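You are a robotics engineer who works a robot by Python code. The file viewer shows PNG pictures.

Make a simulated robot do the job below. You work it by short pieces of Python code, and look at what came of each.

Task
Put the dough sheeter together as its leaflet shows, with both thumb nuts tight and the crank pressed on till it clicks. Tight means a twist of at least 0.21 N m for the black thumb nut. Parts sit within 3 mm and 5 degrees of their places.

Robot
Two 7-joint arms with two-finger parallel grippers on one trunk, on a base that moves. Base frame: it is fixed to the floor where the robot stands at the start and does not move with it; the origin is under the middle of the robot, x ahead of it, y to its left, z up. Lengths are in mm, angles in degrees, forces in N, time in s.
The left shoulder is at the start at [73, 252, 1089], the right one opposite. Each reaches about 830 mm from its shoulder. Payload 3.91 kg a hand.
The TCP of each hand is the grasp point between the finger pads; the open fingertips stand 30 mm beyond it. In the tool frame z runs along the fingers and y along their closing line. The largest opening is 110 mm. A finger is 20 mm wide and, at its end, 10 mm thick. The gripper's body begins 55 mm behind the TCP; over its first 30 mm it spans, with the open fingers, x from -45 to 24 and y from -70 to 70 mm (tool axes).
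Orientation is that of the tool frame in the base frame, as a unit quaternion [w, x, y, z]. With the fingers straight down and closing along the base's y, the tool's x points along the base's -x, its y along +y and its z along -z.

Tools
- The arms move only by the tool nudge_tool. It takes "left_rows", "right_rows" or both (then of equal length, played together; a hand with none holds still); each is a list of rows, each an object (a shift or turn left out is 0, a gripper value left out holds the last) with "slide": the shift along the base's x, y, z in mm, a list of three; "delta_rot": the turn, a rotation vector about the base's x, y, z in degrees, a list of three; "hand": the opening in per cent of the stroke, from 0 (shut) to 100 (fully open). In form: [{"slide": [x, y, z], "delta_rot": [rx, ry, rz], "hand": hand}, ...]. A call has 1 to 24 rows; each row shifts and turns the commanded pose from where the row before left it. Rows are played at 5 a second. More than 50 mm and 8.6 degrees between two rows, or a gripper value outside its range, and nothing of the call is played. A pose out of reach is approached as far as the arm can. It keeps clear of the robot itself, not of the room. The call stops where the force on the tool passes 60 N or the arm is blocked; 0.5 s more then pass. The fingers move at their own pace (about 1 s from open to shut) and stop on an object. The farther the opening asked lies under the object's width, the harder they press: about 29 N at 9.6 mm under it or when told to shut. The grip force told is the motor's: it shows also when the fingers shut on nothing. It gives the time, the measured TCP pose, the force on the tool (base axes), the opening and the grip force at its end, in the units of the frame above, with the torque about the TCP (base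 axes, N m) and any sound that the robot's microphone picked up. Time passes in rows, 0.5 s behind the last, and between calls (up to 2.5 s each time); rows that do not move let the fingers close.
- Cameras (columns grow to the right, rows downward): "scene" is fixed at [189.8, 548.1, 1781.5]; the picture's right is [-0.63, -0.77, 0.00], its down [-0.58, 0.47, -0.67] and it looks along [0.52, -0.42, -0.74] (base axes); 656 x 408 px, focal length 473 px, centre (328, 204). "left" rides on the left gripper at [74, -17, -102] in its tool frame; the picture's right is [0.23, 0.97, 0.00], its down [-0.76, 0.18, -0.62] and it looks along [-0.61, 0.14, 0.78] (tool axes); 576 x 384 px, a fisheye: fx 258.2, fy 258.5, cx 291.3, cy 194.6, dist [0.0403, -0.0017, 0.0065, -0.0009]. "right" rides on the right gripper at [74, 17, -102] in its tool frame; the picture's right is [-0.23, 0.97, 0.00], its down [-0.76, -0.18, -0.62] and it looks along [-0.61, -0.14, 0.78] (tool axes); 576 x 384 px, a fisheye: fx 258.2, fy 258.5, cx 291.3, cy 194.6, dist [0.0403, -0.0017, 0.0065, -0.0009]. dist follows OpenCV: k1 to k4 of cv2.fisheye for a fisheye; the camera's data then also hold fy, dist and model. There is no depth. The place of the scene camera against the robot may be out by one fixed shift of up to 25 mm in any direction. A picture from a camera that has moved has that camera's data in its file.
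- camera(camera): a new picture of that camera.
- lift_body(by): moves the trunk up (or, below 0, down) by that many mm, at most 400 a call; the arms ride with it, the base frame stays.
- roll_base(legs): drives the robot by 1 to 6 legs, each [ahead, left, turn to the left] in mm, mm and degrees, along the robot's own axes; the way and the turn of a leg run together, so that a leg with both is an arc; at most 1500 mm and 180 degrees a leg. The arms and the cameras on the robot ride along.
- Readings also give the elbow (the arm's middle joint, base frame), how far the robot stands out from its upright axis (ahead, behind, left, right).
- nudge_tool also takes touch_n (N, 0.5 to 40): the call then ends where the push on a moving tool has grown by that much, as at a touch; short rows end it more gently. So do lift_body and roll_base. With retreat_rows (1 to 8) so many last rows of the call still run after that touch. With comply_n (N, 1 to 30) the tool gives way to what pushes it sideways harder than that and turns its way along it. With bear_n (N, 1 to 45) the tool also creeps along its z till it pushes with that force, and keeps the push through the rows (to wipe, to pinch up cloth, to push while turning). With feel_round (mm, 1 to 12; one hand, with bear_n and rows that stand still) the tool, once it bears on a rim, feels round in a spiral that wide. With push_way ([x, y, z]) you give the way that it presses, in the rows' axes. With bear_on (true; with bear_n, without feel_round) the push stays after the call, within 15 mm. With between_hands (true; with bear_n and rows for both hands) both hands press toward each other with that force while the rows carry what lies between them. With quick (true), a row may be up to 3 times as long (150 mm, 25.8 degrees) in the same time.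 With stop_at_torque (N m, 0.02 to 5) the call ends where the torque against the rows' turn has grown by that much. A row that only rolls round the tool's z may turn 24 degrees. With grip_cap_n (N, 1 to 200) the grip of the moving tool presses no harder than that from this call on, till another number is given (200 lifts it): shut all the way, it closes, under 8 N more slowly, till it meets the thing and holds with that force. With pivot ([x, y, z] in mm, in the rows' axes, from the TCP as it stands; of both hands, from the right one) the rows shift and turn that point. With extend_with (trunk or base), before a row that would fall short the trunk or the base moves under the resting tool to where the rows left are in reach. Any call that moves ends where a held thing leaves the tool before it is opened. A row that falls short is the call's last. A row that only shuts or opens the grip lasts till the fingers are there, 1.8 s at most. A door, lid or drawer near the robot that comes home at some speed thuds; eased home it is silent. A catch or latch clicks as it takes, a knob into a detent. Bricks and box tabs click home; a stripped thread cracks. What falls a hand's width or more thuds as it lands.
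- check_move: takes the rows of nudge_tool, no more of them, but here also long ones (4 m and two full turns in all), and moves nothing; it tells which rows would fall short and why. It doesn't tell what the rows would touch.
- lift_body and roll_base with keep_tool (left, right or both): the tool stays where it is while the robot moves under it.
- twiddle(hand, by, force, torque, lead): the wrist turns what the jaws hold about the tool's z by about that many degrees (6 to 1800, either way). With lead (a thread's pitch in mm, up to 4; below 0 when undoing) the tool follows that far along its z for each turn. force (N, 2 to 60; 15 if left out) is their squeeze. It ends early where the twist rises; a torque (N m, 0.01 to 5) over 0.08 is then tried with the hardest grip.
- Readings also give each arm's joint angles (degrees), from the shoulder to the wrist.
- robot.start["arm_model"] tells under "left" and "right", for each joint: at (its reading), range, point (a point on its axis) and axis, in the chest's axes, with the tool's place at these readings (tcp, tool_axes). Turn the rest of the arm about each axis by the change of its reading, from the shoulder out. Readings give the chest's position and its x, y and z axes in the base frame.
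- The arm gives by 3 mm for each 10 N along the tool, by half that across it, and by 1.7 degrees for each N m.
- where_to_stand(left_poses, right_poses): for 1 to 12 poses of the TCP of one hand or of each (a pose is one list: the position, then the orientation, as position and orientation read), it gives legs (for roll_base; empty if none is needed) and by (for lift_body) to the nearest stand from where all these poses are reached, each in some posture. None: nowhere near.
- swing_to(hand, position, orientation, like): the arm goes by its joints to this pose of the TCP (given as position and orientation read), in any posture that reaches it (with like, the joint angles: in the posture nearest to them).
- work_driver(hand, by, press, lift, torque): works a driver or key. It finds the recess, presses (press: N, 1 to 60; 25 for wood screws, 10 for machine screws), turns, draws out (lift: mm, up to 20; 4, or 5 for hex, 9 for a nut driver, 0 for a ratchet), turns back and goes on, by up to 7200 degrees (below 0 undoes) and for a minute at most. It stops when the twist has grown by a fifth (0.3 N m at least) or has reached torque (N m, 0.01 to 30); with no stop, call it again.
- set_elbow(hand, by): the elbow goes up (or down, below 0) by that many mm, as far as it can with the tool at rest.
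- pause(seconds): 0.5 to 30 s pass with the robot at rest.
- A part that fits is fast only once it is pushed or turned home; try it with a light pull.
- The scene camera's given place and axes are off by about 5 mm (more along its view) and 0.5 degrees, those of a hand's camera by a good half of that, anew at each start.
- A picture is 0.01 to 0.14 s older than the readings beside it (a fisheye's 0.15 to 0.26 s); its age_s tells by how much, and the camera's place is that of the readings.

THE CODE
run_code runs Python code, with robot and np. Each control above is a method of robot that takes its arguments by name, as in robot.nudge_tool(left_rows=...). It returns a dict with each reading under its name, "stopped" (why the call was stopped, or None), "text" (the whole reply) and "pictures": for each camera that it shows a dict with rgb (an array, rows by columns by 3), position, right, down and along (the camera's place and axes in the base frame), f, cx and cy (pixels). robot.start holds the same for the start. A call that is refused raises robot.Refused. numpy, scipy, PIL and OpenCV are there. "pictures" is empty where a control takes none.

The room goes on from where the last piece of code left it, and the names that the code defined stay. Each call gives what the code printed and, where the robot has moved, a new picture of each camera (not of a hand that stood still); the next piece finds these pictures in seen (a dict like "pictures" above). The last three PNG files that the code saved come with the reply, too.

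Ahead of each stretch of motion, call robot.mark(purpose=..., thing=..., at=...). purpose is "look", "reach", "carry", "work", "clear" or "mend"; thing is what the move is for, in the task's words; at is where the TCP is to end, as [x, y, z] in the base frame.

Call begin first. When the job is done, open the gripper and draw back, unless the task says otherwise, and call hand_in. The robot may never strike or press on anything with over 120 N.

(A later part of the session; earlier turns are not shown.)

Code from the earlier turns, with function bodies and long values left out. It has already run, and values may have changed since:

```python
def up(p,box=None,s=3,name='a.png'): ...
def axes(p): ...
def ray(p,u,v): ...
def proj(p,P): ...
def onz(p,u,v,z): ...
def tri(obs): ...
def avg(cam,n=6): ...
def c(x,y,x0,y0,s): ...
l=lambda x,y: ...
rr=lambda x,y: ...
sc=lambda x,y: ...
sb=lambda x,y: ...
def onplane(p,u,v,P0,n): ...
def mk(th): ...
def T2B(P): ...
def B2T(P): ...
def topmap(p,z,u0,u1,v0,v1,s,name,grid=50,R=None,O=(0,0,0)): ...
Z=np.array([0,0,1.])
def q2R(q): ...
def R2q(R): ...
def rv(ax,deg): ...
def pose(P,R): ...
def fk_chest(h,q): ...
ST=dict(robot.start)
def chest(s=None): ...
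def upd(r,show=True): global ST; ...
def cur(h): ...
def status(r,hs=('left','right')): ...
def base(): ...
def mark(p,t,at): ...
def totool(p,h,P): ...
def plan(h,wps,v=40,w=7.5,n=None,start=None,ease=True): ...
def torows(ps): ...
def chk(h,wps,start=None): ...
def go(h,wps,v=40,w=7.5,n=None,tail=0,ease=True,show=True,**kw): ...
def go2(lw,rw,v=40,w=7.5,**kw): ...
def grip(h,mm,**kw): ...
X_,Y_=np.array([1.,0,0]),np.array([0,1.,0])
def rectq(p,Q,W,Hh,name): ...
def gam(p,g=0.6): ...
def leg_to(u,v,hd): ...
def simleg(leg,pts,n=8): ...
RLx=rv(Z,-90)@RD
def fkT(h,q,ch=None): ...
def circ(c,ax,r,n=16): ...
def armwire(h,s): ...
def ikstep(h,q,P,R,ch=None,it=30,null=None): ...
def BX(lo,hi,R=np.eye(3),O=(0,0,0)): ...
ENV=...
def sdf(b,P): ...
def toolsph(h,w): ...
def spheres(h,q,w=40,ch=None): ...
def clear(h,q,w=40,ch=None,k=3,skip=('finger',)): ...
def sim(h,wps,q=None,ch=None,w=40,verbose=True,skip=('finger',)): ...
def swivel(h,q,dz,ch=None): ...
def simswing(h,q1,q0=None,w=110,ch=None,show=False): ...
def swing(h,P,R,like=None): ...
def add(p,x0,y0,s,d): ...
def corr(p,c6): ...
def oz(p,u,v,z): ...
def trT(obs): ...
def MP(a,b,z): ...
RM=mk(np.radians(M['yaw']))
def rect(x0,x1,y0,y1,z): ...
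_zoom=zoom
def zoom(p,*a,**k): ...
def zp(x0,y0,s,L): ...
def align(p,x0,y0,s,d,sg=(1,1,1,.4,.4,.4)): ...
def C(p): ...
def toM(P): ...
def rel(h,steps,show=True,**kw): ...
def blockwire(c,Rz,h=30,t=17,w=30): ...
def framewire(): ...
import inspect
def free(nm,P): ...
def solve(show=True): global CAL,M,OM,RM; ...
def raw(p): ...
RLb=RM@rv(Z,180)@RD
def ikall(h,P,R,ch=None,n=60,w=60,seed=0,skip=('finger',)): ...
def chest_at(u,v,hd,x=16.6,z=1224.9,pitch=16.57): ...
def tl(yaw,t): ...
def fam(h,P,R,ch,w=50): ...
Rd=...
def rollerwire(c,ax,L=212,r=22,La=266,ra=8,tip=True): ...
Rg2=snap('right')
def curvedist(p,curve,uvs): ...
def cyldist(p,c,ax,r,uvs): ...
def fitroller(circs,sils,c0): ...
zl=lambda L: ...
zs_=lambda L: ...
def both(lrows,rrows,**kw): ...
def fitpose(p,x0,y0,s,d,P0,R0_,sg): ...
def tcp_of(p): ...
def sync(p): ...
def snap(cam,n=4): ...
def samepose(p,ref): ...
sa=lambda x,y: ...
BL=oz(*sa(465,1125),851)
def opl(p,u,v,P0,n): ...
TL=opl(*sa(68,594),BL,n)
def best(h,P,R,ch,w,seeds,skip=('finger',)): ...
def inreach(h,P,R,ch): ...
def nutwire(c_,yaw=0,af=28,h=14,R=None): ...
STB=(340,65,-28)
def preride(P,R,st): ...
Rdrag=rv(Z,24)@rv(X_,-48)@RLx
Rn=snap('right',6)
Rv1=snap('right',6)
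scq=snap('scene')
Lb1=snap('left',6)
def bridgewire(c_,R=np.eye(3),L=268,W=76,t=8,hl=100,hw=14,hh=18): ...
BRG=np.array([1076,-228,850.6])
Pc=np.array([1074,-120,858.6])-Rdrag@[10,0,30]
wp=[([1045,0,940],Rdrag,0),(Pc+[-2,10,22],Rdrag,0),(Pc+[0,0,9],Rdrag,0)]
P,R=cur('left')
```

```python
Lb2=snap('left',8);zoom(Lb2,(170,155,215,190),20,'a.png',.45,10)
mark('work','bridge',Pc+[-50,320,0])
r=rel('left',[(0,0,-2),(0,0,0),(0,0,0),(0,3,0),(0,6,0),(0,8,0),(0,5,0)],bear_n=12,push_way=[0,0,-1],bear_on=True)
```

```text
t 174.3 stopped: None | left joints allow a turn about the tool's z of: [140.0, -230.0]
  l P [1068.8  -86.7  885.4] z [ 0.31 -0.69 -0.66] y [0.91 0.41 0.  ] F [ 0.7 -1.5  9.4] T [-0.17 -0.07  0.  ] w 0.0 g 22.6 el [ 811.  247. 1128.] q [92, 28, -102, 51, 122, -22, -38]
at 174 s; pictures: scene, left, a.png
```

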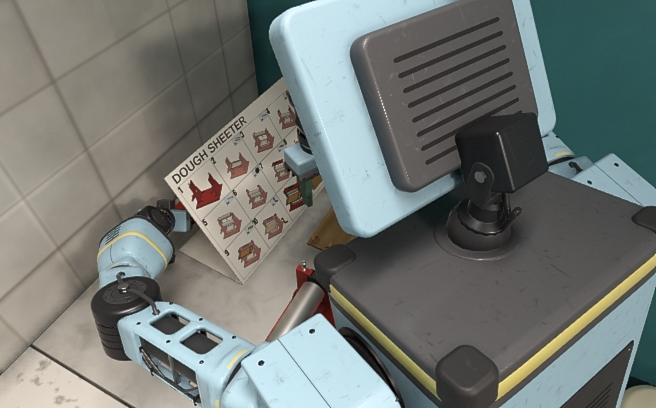

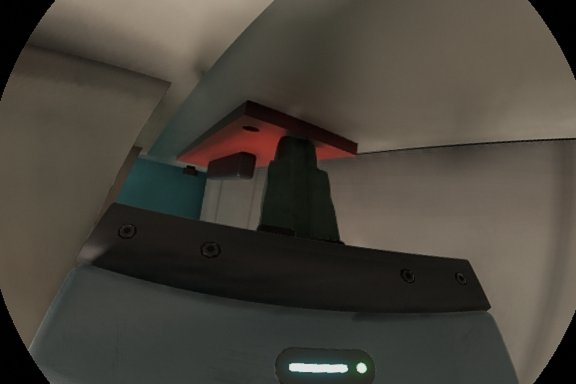

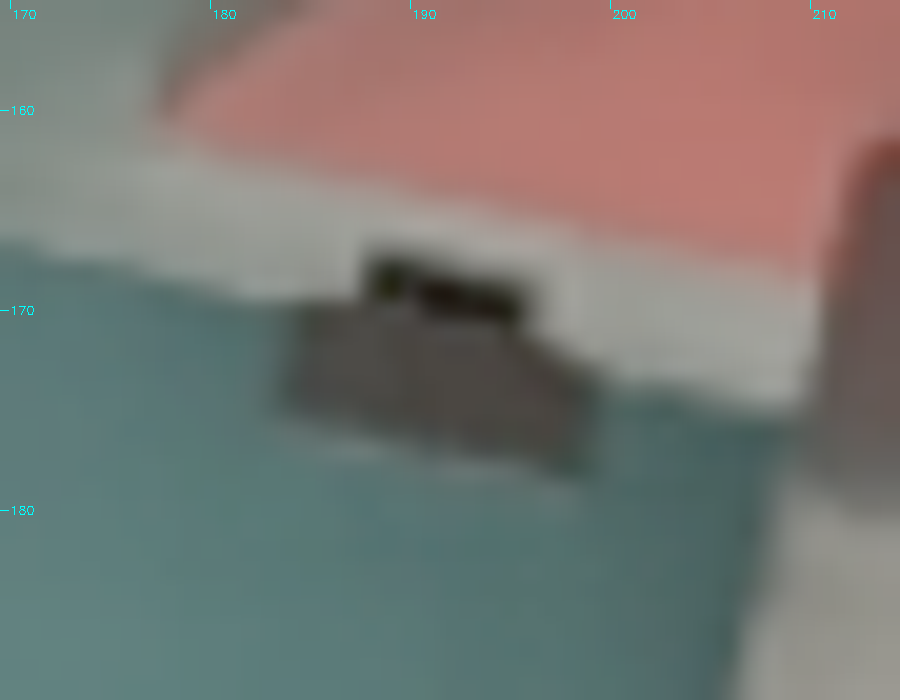

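```python
status()
pL=snap('left',3)
zoom(pL,(0,0,576,384),2,'a.png')
print(cur('left'))
import inspect
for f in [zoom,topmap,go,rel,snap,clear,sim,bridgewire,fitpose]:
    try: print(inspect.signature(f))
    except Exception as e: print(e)
```

```text
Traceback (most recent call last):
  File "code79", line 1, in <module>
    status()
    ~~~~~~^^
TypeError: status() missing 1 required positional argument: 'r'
at 174 s; pictures: none, as the robot has not moved
```

```python
pL=snap('left',3)
zoom(pL,(0,0,576,384),2,'a.png')
zoom(Lb2,(0,0,576,384),2,'b.png')
print(cur('left'))
import inspect
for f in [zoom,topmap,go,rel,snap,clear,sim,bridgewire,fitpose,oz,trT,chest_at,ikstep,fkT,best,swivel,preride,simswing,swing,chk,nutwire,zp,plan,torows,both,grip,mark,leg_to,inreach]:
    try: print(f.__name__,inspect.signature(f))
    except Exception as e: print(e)
print(ENV.keys() if isinstance(ENV,dict) else ENV)
```

```text
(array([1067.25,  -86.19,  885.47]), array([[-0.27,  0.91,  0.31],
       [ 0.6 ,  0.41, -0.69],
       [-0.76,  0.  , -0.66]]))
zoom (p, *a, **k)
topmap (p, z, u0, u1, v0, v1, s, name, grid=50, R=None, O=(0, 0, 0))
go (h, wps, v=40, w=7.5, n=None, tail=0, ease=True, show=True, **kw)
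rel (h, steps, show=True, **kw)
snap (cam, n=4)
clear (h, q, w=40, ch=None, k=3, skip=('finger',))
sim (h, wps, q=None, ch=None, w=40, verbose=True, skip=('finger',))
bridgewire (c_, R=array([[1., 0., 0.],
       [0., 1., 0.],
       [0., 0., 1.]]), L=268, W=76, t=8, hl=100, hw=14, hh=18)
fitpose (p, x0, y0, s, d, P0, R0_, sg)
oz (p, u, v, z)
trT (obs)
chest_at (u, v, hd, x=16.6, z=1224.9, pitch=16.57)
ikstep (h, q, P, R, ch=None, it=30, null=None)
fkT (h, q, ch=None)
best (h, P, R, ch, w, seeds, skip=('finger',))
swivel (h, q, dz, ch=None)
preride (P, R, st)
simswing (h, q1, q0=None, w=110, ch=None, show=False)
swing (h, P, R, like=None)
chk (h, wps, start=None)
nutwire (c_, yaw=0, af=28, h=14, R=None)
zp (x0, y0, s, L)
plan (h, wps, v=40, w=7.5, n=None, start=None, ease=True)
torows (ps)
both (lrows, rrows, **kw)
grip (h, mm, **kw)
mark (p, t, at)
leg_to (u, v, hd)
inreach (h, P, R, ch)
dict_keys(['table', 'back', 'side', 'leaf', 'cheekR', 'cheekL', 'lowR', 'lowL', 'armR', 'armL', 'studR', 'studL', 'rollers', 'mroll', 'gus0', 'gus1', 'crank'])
at 174 s; pictures: a.png, b.png
```

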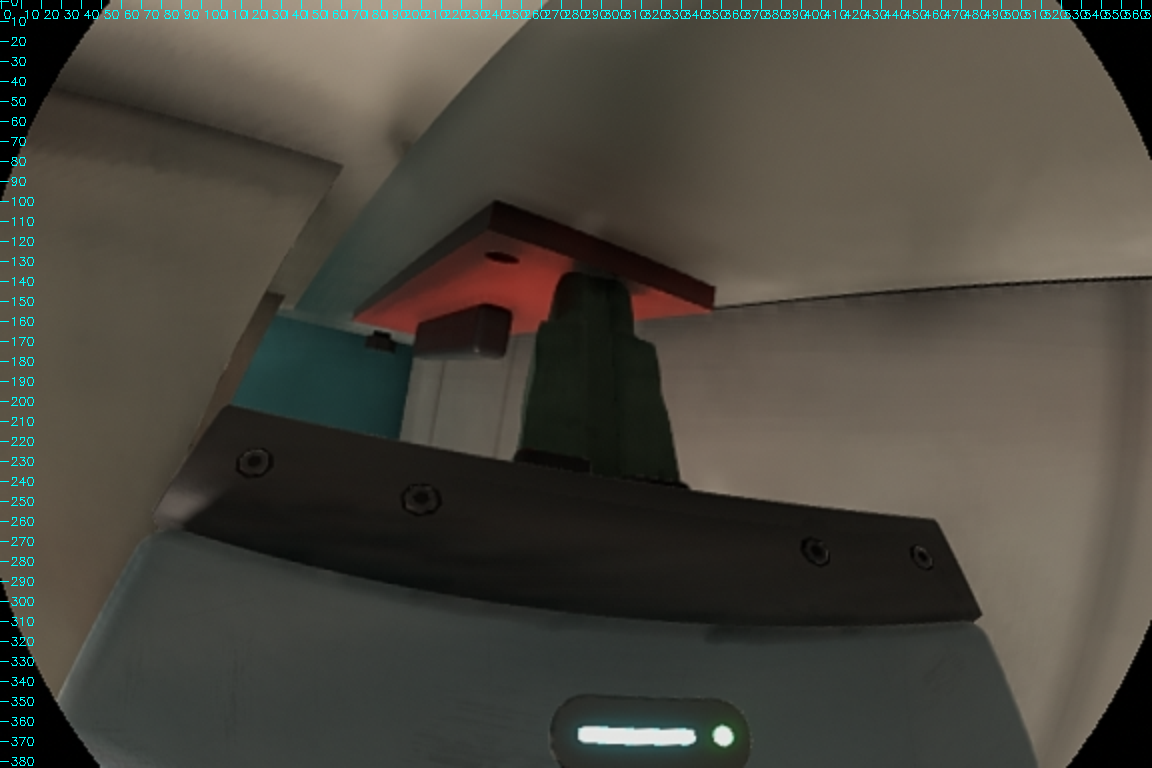

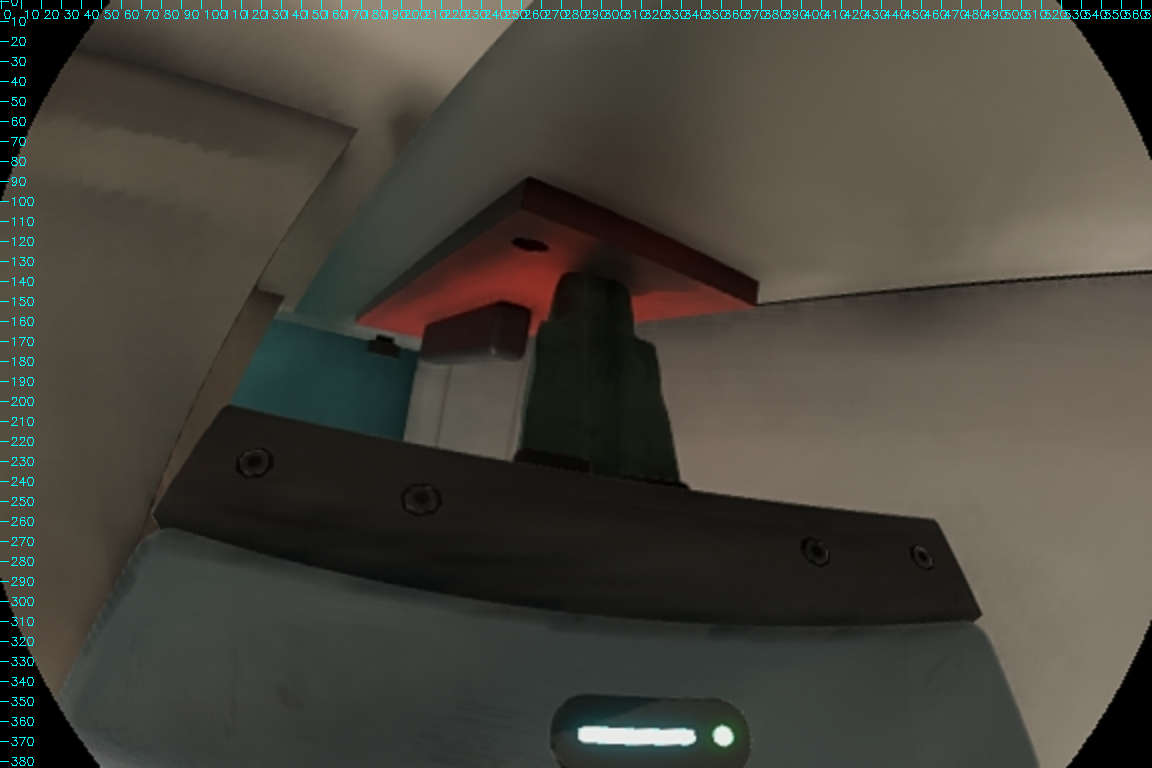

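```python
print(oz(pL,247,100.5,850.6),oz(pL,357,143,850.6), oz(pL,250.5,128.7,858.6), oz(pL,244.5,115,858.6), oz(pL,356,155,858.6),oz(pL,177,160,858.6))
print(oz(Lb2,264.5,88.5,850.6),oz(Lb2,378.5,140,850.6), oz(Lb2,265,122,858.6), oz(Lb2,261,105,858.6), oz(Lb2,378,153,858.6),oz(Lb2,178,160,858.6))
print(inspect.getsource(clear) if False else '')
for k,v in ENV.items(): print(k,v)
print(base())
```

```text
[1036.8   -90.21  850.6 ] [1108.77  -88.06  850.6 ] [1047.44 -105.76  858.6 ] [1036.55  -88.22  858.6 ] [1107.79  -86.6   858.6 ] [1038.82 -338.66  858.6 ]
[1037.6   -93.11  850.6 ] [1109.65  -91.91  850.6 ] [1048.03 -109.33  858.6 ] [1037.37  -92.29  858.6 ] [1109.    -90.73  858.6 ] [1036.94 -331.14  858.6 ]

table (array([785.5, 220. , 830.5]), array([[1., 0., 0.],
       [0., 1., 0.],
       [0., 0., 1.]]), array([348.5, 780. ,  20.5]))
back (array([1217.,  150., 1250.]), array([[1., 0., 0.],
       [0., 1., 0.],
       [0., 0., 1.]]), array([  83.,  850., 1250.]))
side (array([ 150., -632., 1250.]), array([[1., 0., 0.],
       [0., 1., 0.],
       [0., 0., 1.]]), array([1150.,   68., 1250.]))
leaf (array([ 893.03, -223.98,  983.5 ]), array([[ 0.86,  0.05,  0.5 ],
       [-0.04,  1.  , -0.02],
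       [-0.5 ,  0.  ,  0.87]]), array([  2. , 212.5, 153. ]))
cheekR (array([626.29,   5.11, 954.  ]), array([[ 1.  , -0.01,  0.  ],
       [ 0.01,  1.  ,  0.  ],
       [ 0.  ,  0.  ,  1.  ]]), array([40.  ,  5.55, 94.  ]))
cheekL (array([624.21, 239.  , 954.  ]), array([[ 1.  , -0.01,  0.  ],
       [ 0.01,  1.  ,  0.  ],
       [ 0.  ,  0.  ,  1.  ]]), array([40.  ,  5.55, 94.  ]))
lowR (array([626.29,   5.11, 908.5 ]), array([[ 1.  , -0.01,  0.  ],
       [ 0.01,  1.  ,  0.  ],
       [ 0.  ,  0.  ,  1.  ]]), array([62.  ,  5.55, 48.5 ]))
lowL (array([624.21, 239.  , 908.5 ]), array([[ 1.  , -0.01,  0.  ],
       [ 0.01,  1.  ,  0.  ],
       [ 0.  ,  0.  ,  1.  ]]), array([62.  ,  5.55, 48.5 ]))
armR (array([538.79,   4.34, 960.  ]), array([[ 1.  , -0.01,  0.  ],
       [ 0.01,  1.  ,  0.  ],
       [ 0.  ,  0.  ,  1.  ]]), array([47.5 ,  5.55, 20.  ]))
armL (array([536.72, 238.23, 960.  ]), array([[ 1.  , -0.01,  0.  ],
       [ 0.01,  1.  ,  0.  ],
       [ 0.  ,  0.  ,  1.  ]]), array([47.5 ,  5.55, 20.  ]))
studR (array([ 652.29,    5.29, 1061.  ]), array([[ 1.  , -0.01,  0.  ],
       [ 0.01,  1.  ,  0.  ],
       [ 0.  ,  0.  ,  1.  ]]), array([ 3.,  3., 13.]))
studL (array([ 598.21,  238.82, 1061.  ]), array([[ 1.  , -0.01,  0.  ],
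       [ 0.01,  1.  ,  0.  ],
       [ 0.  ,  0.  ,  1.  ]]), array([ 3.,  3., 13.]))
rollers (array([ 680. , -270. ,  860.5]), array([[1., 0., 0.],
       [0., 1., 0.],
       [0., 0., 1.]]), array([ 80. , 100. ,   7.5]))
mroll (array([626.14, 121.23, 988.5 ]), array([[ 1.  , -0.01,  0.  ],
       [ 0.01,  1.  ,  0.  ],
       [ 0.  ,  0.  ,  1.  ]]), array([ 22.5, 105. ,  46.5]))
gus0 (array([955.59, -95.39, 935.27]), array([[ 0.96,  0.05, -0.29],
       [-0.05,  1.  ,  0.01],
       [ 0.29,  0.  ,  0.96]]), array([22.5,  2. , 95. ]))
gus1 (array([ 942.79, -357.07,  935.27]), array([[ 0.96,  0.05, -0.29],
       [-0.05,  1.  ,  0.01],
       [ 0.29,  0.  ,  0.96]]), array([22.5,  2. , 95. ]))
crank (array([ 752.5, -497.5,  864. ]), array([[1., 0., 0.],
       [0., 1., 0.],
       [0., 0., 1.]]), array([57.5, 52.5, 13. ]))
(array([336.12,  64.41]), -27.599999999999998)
at 174 s; pictures: none, as the robot has not moved
```

```python
topmap(C(pL),850.6,960,1180,-220,0,4,'a.png',grid=20)
for px in [(400,150),(450,144),(520,139),(570,138)]: print('wall',oz(pL,*px,850.6))
for px in [(171,82),(100,60),(30,45),(160,100),(150,118)]: print('flap',oz(pL,*px,850.6),oz(pL,*px,853))
zoom(pL,(100,40,400,240),4,'b.png',gamma=0.6)
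q0=None
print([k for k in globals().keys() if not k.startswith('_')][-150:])
```

```text
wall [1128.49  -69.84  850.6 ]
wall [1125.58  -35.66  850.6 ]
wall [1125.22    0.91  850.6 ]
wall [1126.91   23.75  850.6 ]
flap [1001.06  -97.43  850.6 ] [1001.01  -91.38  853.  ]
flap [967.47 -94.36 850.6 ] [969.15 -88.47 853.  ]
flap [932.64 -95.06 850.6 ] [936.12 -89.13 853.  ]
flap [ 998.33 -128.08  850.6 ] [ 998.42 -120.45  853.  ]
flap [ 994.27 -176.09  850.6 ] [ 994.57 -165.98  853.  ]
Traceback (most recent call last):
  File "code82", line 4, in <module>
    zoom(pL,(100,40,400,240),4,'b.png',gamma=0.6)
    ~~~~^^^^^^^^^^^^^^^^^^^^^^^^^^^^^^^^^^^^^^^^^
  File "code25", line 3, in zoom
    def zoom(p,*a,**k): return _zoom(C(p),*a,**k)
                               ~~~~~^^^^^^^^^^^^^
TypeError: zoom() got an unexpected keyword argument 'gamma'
at 174 s; pictures: a.png
```

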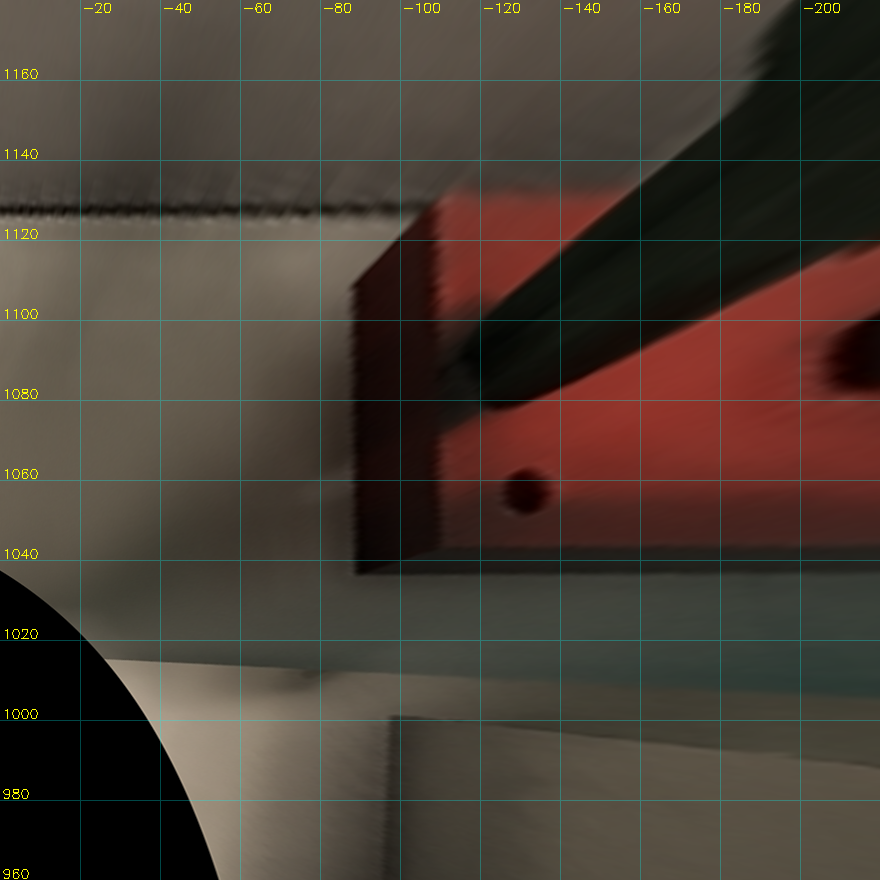

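```python
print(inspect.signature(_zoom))
for yaw in (4,6,8):
  for tilt in (35,42,48,55):
    R=rv(Z,yaw)@rv(X_,-tilt)@RLx
    # lowest finger corner 1.5 mm above the table at v=-104
    tip=R@np.array([10,0,30.]); 
    tip2=R@np.array([-10,0,30.])
    low=tip if tip[2]<tip2[2] else tip2
    P=np.array([1074,-106,852.])-low
    print(yaw,tilt,P.round(1))
    sim('left',[(P+[0,0,15],R),(P,R)],w=88)
```

```text
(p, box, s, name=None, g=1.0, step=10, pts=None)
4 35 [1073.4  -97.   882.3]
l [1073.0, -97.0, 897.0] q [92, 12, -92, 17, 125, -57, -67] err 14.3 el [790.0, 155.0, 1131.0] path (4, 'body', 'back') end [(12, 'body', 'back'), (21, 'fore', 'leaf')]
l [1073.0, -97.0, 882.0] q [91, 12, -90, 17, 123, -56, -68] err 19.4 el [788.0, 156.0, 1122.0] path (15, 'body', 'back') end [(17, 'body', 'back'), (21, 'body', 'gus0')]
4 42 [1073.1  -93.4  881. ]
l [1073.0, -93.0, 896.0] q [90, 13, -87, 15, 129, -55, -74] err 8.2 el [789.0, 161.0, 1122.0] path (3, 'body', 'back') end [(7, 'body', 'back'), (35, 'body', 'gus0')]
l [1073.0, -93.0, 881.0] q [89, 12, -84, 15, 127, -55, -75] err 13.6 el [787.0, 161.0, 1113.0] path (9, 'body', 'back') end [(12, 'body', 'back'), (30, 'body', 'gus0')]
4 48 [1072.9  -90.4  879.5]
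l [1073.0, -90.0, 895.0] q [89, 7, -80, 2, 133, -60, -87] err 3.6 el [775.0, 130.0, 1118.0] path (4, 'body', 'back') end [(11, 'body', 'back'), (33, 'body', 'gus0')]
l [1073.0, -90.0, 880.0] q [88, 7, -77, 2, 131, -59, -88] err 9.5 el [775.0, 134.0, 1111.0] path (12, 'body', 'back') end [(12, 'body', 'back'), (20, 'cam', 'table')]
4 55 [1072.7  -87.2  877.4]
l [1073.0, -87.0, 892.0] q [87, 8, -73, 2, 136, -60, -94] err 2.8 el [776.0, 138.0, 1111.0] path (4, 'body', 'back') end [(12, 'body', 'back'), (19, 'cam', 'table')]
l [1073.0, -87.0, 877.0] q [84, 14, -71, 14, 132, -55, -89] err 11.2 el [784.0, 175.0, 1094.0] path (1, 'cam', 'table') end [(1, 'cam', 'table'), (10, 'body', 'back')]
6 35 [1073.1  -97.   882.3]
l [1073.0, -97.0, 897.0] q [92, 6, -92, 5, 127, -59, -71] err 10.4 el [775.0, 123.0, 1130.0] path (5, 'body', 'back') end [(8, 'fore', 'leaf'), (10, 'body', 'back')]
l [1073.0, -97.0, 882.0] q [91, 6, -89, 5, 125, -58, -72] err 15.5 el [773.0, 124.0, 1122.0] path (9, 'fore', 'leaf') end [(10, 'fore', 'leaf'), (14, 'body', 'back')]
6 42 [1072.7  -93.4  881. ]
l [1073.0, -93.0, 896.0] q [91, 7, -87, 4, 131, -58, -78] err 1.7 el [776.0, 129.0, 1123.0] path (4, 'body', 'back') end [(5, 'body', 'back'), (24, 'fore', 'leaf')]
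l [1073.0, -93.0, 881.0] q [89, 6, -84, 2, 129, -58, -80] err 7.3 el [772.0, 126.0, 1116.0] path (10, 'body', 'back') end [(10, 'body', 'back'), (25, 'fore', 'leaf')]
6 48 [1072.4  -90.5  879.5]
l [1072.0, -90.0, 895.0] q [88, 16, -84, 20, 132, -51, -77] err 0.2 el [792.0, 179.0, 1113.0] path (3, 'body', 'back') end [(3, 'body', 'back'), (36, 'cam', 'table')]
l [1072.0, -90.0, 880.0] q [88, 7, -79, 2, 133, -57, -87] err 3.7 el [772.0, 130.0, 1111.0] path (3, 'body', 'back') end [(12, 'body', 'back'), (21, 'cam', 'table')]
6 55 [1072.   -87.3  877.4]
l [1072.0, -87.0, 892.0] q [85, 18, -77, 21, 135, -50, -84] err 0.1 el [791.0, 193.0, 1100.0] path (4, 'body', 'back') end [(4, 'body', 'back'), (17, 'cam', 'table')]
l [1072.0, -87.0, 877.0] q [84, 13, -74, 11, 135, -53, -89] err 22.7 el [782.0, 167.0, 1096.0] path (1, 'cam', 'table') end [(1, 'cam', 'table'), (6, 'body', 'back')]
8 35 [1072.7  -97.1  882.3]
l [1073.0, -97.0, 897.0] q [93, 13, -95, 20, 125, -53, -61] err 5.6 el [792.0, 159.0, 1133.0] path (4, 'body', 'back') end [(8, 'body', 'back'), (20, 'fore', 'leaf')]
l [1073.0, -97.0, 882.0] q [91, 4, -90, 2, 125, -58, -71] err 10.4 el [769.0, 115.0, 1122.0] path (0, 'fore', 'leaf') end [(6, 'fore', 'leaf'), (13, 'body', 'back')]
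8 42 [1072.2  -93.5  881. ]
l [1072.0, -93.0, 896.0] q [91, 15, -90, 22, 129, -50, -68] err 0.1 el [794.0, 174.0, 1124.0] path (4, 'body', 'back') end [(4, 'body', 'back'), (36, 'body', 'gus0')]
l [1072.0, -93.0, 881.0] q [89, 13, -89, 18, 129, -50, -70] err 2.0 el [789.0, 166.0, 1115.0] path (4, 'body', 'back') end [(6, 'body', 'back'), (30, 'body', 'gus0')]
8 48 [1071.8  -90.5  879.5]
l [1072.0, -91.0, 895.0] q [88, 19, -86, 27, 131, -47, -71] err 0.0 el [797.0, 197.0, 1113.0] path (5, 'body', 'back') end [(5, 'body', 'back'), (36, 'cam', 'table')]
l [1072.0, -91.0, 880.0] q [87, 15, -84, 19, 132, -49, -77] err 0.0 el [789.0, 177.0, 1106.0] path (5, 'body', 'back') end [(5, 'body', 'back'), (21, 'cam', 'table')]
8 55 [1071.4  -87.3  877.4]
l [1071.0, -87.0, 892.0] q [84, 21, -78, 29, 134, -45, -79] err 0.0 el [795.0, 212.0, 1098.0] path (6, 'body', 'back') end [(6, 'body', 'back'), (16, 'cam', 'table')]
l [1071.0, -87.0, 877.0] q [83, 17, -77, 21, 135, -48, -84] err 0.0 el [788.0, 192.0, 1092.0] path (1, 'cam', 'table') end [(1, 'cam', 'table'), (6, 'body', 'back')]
at 174 s; pictures: none, as the robot has not moved
```

```python
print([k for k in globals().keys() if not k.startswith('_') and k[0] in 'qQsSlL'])
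import time
t=time.time()
for st in [(350,50,-45),(350,0,-45),(350,100,-45),(350,20,-35),(350,120,-60),(350,60,-60)]:
  ch=chest_at(*st)
  for name,vg,w in (('handle',-192,44),('end',-106,88)):
    for tilt in (42,50,56):
        R=rv(Z,2)@rv(X_,-tilt)@RLx
        if name=='end':
            low=R@np.array([10,0,30.]); P=np.array([1070,vg,852.])-low
        else:
            low=R@np.array([10,0,30.]); P=np.array([1063,vg,860.5])-low
        P0,R0=cur('left')
        print(st,name,tilt,end=' ')
        sim('left',[(P,R)],ch=ch,w=w)
print(time.time()-t)
```

```text
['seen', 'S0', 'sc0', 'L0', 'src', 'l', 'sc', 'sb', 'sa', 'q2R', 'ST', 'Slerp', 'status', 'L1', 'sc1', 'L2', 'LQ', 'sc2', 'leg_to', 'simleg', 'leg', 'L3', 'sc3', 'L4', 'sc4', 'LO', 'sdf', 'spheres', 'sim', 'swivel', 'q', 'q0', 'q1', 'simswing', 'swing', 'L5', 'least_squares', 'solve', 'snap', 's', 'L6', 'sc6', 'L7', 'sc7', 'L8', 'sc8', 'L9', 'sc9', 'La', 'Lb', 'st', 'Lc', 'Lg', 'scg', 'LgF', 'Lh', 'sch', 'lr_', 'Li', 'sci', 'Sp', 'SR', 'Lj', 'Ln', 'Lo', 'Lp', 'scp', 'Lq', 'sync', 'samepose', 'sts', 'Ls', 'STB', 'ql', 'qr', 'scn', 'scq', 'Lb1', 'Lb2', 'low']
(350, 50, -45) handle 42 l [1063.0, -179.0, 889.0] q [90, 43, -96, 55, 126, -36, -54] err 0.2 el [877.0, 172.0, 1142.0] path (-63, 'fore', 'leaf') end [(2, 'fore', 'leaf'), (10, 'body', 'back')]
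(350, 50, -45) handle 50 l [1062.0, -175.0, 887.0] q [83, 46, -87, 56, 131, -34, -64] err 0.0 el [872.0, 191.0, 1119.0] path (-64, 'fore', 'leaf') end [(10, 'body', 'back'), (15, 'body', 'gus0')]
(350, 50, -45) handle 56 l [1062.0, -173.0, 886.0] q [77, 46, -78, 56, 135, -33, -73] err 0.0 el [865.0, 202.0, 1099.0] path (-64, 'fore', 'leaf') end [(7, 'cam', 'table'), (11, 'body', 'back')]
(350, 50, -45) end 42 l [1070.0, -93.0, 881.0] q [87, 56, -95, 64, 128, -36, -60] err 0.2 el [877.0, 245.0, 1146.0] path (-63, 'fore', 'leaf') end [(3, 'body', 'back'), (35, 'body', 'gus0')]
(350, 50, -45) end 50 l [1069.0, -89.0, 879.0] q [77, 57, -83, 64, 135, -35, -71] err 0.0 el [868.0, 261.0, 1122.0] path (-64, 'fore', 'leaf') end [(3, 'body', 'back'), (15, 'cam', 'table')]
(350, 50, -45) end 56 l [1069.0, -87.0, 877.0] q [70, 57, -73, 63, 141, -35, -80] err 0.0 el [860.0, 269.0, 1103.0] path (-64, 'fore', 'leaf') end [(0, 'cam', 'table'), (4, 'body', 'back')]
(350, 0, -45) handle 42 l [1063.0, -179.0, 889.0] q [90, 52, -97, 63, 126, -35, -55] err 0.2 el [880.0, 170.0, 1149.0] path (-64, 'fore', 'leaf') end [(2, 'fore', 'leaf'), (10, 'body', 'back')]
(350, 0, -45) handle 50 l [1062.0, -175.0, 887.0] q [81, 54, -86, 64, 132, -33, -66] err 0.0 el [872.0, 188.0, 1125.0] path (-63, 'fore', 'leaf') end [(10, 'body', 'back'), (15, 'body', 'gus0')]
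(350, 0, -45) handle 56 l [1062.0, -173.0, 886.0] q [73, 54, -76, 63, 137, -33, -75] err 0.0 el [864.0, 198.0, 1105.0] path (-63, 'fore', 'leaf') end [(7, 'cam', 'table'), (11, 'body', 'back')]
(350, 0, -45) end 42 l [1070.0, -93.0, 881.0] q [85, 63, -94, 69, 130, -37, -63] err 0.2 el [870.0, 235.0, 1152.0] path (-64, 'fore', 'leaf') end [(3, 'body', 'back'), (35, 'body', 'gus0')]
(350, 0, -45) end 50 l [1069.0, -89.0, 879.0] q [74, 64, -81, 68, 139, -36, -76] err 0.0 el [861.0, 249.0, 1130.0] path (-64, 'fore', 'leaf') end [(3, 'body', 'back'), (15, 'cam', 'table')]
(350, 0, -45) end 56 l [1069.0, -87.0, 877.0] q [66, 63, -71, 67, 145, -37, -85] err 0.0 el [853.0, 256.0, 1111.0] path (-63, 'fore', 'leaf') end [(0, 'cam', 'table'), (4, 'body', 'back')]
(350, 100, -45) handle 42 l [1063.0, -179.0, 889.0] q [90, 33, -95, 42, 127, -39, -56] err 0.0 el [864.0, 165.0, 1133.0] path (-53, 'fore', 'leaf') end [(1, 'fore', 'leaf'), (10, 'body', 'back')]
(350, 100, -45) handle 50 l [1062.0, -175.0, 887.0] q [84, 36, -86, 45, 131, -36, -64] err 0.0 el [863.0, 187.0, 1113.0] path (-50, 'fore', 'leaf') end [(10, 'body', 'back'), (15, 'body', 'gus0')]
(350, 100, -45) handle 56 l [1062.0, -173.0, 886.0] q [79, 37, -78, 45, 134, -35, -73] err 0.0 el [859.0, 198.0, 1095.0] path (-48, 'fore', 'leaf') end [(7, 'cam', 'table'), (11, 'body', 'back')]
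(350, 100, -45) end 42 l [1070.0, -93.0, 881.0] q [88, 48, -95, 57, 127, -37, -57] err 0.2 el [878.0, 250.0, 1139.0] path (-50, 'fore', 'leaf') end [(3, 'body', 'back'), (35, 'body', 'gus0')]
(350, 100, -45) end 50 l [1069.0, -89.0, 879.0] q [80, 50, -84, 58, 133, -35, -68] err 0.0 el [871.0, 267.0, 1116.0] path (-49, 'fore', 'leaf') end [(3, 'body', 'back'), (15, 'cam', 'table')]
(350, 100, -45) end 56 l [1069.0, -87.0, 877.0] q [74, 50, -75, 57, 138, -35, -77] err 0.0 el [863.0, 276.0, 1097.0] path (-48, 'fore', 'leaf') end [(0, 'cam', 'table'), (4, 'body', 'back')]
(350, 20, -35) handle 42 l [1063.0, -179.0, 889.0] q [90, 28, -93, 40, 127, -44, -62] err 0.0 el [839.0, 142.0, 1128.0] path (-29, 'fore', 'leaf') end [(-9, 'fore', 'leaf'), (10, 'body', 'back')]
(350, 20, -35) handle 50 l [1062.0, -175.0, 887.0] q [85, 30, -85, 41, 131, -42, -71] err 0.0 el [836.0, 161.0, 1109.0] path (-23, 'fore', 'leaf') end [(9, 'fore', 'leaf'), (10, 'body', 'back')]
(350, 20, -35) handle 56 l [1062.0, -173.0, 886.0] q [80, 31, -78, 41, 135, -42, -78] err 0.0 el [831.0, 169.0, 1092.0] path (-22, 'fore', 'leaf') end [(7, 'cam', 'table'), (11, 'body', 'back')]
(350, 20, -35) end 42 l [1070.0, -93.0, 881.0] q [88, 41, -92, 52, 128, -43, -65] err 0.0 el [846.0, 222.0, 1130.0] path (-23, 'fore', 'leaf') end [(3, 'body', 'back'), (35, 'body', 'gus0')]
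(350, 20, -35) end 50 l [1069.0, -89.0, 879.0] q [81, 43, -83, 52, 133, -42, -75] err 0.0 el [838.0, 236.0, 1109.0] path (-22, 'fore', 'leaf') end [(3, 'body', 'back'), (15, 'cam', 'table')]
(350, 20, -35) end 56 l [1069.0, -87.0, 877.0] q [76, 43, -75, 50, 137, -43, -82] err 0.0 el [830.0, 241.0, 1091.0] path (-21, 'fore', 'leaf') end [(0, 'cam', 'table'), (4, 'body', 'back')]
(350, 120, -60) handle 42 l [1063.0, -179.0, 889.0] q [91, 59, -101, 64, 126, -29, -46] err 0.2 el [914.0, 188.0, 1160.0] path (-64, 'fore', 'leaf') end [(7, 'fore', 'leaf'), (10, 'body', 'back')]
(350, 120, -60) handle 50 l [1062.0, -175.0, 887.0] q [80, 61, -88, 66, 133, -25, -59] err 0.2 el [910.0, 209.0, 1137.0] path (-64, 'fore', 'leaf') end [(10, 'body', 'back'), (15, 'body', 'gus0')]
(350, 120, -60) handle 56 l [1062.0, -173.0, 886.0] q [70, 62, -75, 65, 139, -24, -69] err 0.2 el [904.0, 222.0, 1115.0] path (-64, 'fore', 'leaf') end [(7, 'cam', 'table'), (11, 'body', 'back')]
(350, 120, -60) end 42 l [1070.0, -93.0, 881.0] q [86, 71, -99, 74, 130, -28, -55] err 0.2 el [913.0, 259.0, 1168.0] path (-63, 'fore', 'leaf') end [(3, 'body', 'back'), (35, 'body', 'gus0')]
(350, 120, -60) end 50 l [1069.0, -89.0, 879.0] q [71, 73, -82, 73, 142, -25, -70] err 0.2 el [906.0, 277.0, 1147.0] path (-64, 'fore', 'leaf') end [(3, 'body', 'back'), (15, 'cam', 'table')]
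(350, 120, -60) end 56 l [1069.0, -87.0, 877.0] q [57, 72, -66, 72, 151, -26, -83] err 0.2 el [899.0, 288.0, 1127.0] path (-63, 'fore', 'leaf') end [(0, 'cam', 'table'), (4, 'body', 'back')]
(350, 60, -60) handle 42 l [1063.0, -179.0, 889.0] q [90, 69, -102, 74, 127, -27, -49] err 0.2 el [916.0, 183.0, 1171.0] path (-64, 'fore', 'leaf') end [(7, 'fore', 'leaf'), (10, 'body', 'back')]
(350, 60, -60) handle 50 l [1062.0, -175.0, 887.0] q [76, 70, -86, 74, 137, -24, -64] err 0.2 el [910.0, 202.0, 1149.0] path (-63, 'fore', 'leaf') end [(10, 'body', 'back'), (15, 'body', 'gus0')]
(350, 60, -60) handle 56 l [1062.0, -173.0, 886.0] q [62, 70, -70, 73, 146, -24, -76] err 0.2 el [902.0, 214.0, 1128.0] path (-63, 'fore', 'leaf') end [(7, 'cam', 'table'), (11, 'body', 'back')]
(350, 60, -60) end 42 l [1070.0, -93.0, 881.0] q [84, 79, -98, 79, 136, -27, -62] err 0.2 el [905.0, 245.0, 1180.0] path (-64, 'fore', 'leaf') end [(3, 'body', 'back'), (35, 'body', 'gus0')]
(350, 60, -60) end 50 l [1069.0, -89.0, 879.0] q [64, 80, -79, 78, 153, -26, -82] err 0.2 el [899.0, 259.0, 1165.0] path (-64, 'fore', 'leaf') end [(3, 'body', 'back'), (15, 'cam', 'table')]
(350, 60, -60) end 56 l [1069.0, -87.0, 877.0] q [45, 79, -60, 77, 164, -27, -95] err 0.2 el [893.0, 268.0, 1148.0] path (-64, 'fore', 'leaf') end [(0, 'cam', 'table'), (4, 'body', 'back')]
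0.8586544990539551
at 174 s; pictures: none, as the robot has not moved
```

```python
r=robot.camera(camera='scene')
print(r['text'][:3000])
sc_=snap('scene',3)
zoom(sc_,(0,0,656,408),2,'a.png',step=50)
pR=snap('right',3)
zoom(pR,(0,0,576,384),2,'b.png',g=0.7,step=50)
zoom(pL,(160,80,380,200),5,'c.png',g=0.6,pts=None)
```

```text
taken
at 174 s; pictures: a.png, b.png, c.png
```

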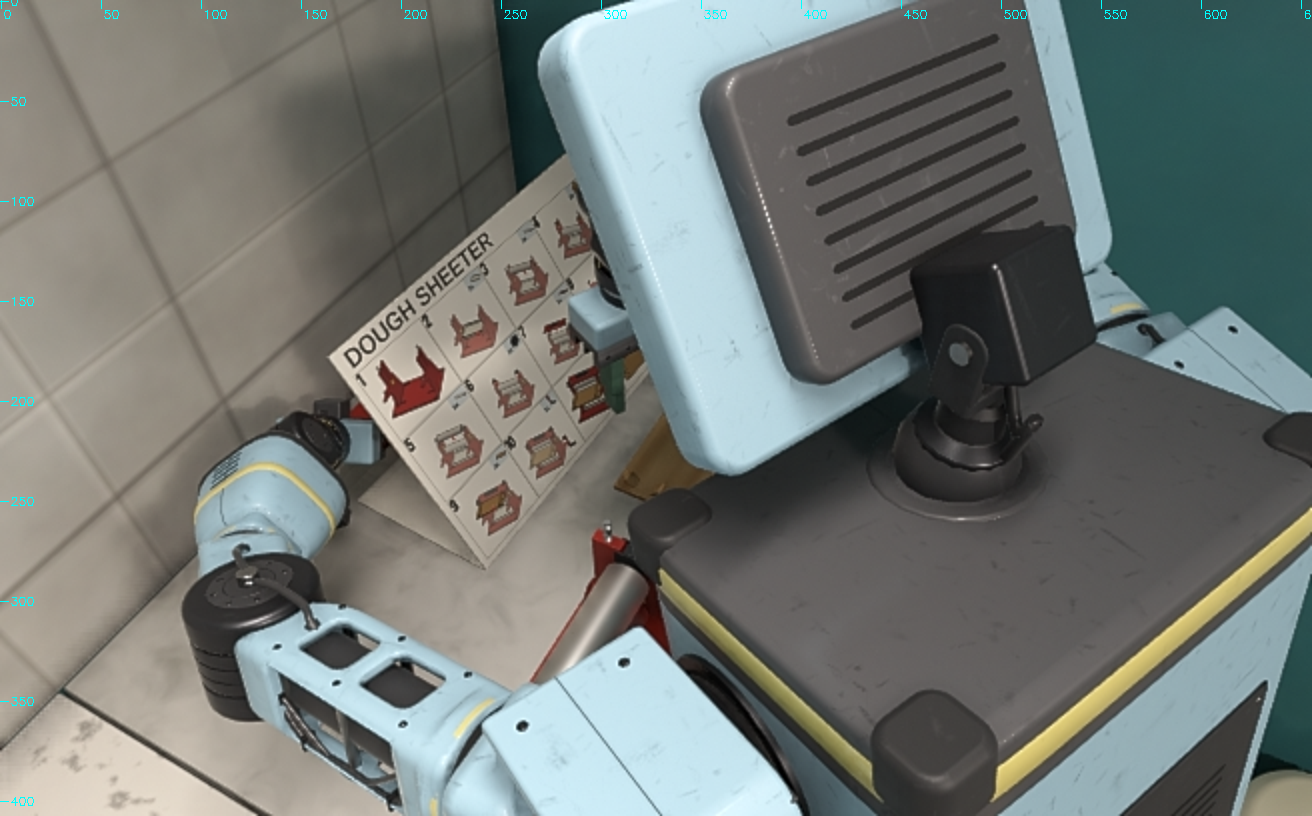

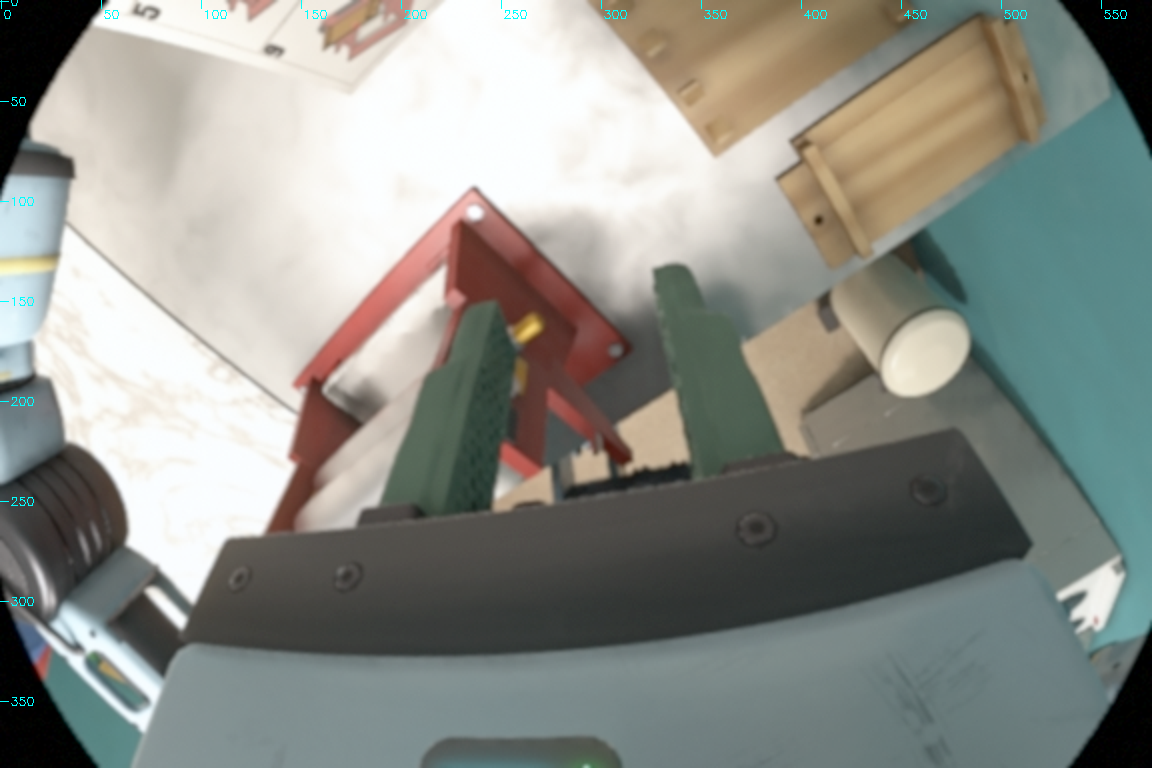

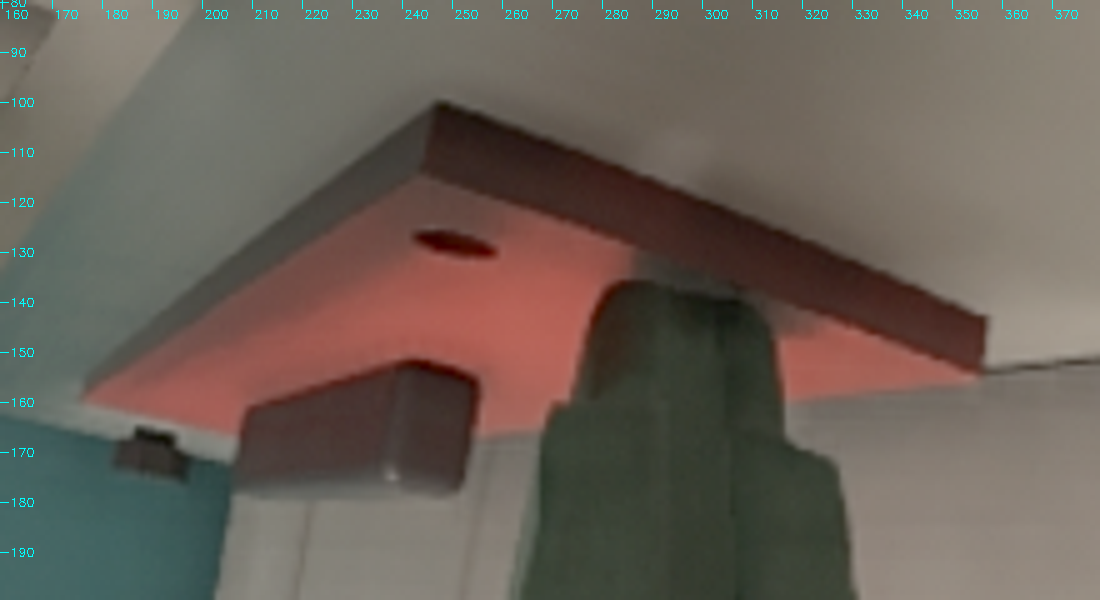

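```python
print(type(ST), list(ST.keys()) if isinstance(ST,dict) else ST)
for k,v in (ST.items() if isinstance(ST,dict) else []):
    print(k, str(v)[:1500])
print(robot.start['text'][:2500])
print([oz(pL,*p,858.6).round(1) for p in [(240,151.3),(255,154.5),(209,161.5),(176,159)]])
```

```text
9, -101.9, 50.6, 121.6, -21.5, -37.9]
left_elbow: [645.8, 548.7, 1127.9]
right_position: [669.5, 169.8, 1148.2]
right_orientation: [0.002, 0.999, -0.032, 0.0]
right_wrist_force: [0.3, 1.2, -0.7]
right_ft_torque: [0.0, -0.01, 0.03]
right_gripper_width: 41.5
right_gripper_force: 0.0
right_joint angles: [117.2, 12.3, -80.1, 101.4, -77.7, 99.9, 90.5]
right_elbow: [625.5, -127.8, 1281.3]
left joints allow a turn about the tool's z of: [140.0, -230.0]
trunk travel left (down, up): [-471.0, 44.0]
robot x, y, heading: [282.9, 192.6, -4.2]
stands out: [744.0, 280.0, 452.0, 350.0]
chest position: [302.5, 191.6, 1221.8]
chest axes: [[0.9535, -0.0715, -0.2927], [0.0747, 0.9972, 0.0001], [0.2919, -0.0219, 0.9562]]
t 174.3
left_position [np.float64(1013.7043778546441), np.float64(344.75148282777315), np.float64(885.4702786307298)]
left_orientation [0.3874423937600318, 0.3295086113758294, 0.8480492876070275, -0.14874431866757937]
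left_wrist_force [1.2, -1.1, 9.4]
left_ft_torque [-0.13, -0.13, 0.0]
left_gripper_width 0.0
left_gripper_force 22.6
left_joint angles [91.9, 27.9, -101.9, 50.6, 121.6, -21.5, -37.9]
left_elbow [645.8, 548.7, 1127.9]
right_position [np.float64(669.8072261688569), np.float64(169.24756127565783), np.float64(1148.6525651573556)]
right_orientation [0.002447927039490995, 0.9995348480707203, -0.030349296793581903, 0.001736470439291229]
right_wrist_force [0.3, 1.2, -0.7]
right_ft_torque [0.0, -0.01, 0.03]
right_gripper_width 41.5
right_gripper_force 0.0
right_joint angles [117.2, 12.3, -80.1, 101.4, -77.7, 99.9, 90.5]
right_elbow [625.5, -127.8, 1281.3]
trunk travel left (down, up) [-471.0, 44.0]
robot x, y, heading [282.9, 192.6, -4.2]
stands out [744.0, 280.0, 452.0, 350.0]
chest position [302.5, 191.6, 1221.8]
chest axes [[0.9535, -0.0715, -0.2927], [0.0747, 0.9972, 0.0001], [0.2919, -0.0219, 0.9562]]
pictures {'scene': {'position': array([ 189.8,  548.1, 1781.5]), 'right': array([-0.63, -0.77,  0.  ]), 'down': array([-0.58,  0.47, -0.67]), 'along': array([ 0.52, -0.42, -0.74]), 'f': 472.6, 'cx': 328.0, 'cy': 204.0, 'age_s': 0.045, 'rgb': array([[[139, 133, 123],
        [137, 131, 119],
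        [135, 129, 117],
        ...,
        [ 48,  87,  85],
        [ 49,  88,  87],
        [ 48,  88,  87]],

       [[134, 128, 117],
        [135, 129, 117],
        [136, 129, 118],
        ...,
        [ 49,  88,  86],
        [ 47,  87,  85],
        [ 47,  87,  85]],

       [[138, 132, 121],
        [136, 130, 119],
        [137, 131, 119],
        ...,
        [ 47,  86,  85],
        [ 48,  87,  86],
        [ 48,  87,  85]],

       ...,

       [[220, 209, 194],
        [221, 210, 195],
        [221, 209, 195],
        ...,
        [ 69,  68,  68],
        [ 70,  70,  69],
        [ 71,  69,  69]],

       [[221, 209, 195],
        [222, 210, 195],
        [222, 211, 196],
        ...,
        [ 70,  69,  68],
        [ 70,  70,  69],
        [ 71,  69,  69]],

       [[221, 209, 195],
        [222, 211, 195],
        [220, 209, 193],
        ...,
        [ 70,  69,  68],
        [ 70,  69,  69],
        [ 70,  69,  69]]], shape=(408, 656, 3), dtype=uint8)}, 'right': {'position': array([ 249. , -158.4, 1253.5]), 'right': array([0.23, 0.97, 0.  ]), 'down': array([ 0.76, -0.18,  0.62]), 'along': array([ 0.61, -0.14, -0.78]), 'f': 258.2, 'cx': 291.3, 'cy': 194.6, 'fy': 258.5, 'dist': a
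arm_model {'left': {'at': [133.69, 37.8, -73.2, 116.17, 111.16, -106.97, 83.27], 'range': [[-66.0, 170.0], [-23.0, 147.0], [-147.0, 147.0], [2.0, 144.0], [-164.0, 164.0], [-115.0, 115.0], [-172.0, 172.0]], 'point': [[20.0, 182.0, 0.0], [20.0, 252.0, 0.0], [77.0, 313.2, 54.5], [216.9, 433.3, 200.1], [230.3, 346.5, 253.4], [219.8, 148.2, 318.3], [247.7, 148.1, 270.9]], 'axis': [[0.0, -1.0, 0.0], [-0.6907, 0.0, 0.7231], [-0.5714, -0.6129, -0.5458], [0.7894, -0.2284, -0.5699], [0.0504, 0.9492, -0.3106], [-0.8556, -0.1194, -0.5037], [-0.5075, 0.0014, 0.8616]], 'slides': [False, False, False, False, False, False, False], 'tcp': [316.2, 147.9, 154.6], 'tool_axes': [[-0.8616, -0.0022, -0.5075], [-0.0012, 1.0, -0.0023], [0.5075, -0.0014, -0.8616]]}, 'right': {'at': [11.01, 139.92, 60.42, 122.21, -36.3, 85.55, -114.61], 'range': [[-66.0, 170.0], [-23.0, 147.0], [-147.0, 147.0], [2.0, 144.0], [-164.0, 164.0], [-115.0, 115.0], [-172.0, 172.0]], 'point': [[20.0, -182.0, 0.0], [20.0, -252.0, 0.0], [5.4, -316.3, 75.0], [-17.3, -446.3, 269.3], [24.1, -362.9, 312.8], [107.1, -173.6, 343.0], [135.0, -173.6, 295.6]], 'axis': [[0.0, -1.0, 0.0], [-0.9816, 0.0, -0.191], [-0.1461, -0.6438, 0.7511], [-0.9144, 0.3777, 0.1459], [0.3973, 0.9062, 0.1444], [-0.7829, 0.4169, -0.4618], [0.5081, 0.0001, -0.8613]], 'slides': [False, False, False, False, False, False, False], 'tcp': [203.6, -173.6, 179.4], 'tool_axes': [[-0.8613, 0.0004, -0.5081], [0.0003, 1.0, 0.0003], [0.5081, 0.0001, -0.8613]]}}
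left joints allow a turn about the tool's z of [140.0, -230.0]
left_mean force [-0.01, 0.02, -0.16]
right_mean force [0.24, 0.34, 0.17]
stopped in row 5 (left hand) the force on the tool changed by as much as was asked; the commanded pose now lies on the row's line, as far along as the tool got
stopped in row 7 (left hand) the force on the tool changed by as much as was asked; the commanded pose now lies on the row's line, as far along as the tool got
right joints allow a turn about the tool's z of [110.0, -260.0]
stopped in row 15 (right hand) the force on the tool changed by as much as was asked; the commanded pose now lies on the row's line, as far along as the tool got
stopped in row 23 (left hand) the force on the tool changed by as much as was asked; the commanded pose now lies on the row's line, as far along as the tool got
stopped in row 4 (right hand) the force on the tool changed by as much as was asked; the commanded pose now lies on the row's line, as far along as the tool got
stopped in row 23 (right hand) the force on the tool changed by as much as was asked; the commanded pose now lies on the row's line, as far along as the tool got
stopped in row 20 (right hand) the force on the tool changed by as much as was asked; the commanded pose now lies on the row's line, as far along as the tool got
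stopped in row 5 (right hand) the force on the tool changed by as much as was asked; the commanded pose now lies on the row's line, as far along as the tool got
stopped in row 16 (right hand) the force on the tool changed by as much as was asked; the commanded pose now lies on the row's line, as far along as the tool got
stopped in row 6 (right hand) the force on the tool changed by as much as was asked; the commanded pose now lies on the row's line, as far along as the tool got
stopped in row 17 (right hand) the force on the tool changed by as much as was asked; the commanded pose now lies on the row's line, as far along as the tool got
stopped in row 6 (left hand) the force on the tool changed by as much as was asked; the commanded pose now lies on the row's line, as far along as the tool got
left_still pressing with 12
t: 0.0
left_position: [407.2, 148.5, 1071.7]
left_orientation: [0.0, -0.001, 1.0, -0.001]
left_wrist_force: [0.8, -0.3, 0.3]
left_ft_torque: [-0.03, 0.0, 0.0]
left_gripper_width: 110.1
left_gripper_force: 0.1
left_joint angles: [133.7, 37.8, -73.2, 116.2, 111.2, -107.0, 83.3]
left_elbow: [342.6, 431.9, 1164.5]
right_position: [323.0, -172.1, 1151.0]
right_orientation: [-0.001, -0.001, 1.0, 0.0]
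right_wrist_force: [-0.2, 0.0, 0.1]
right_ft_torque: [-0.02, 0.0, 0.01]
right_gripper_width: 110.0
right_gripper_force: 0.1
right_joint angles: [11.0, 139.9, 60.4, 122.2, -36.3, 85.5, -114.6]
right_elbow: [177.6, -444.2, 1339.1]
trunk travel left (down, up): [-353.0, 161.0]
robot x, y, heading: [-0.8, 4.1, 0.3]
stands out: [454.0, 305.0, 504.0, 522.0]
chest position: [55.1, -0.0, 1098.7]
chest axes: [[0.8615, 0.0, -0.5078], [0.0, 1.0, 0.0], [0.5078, 0.0, 0.8615]]
[array([1067.7, -172.3,  858.6]), array([1079.5, -168.8,  858.6]), array([1069.3, -277.7,  858.6]), array([1036.2, -329.4,  858.6])]
at 174 s; pictures: none, as the robot has not moved
```

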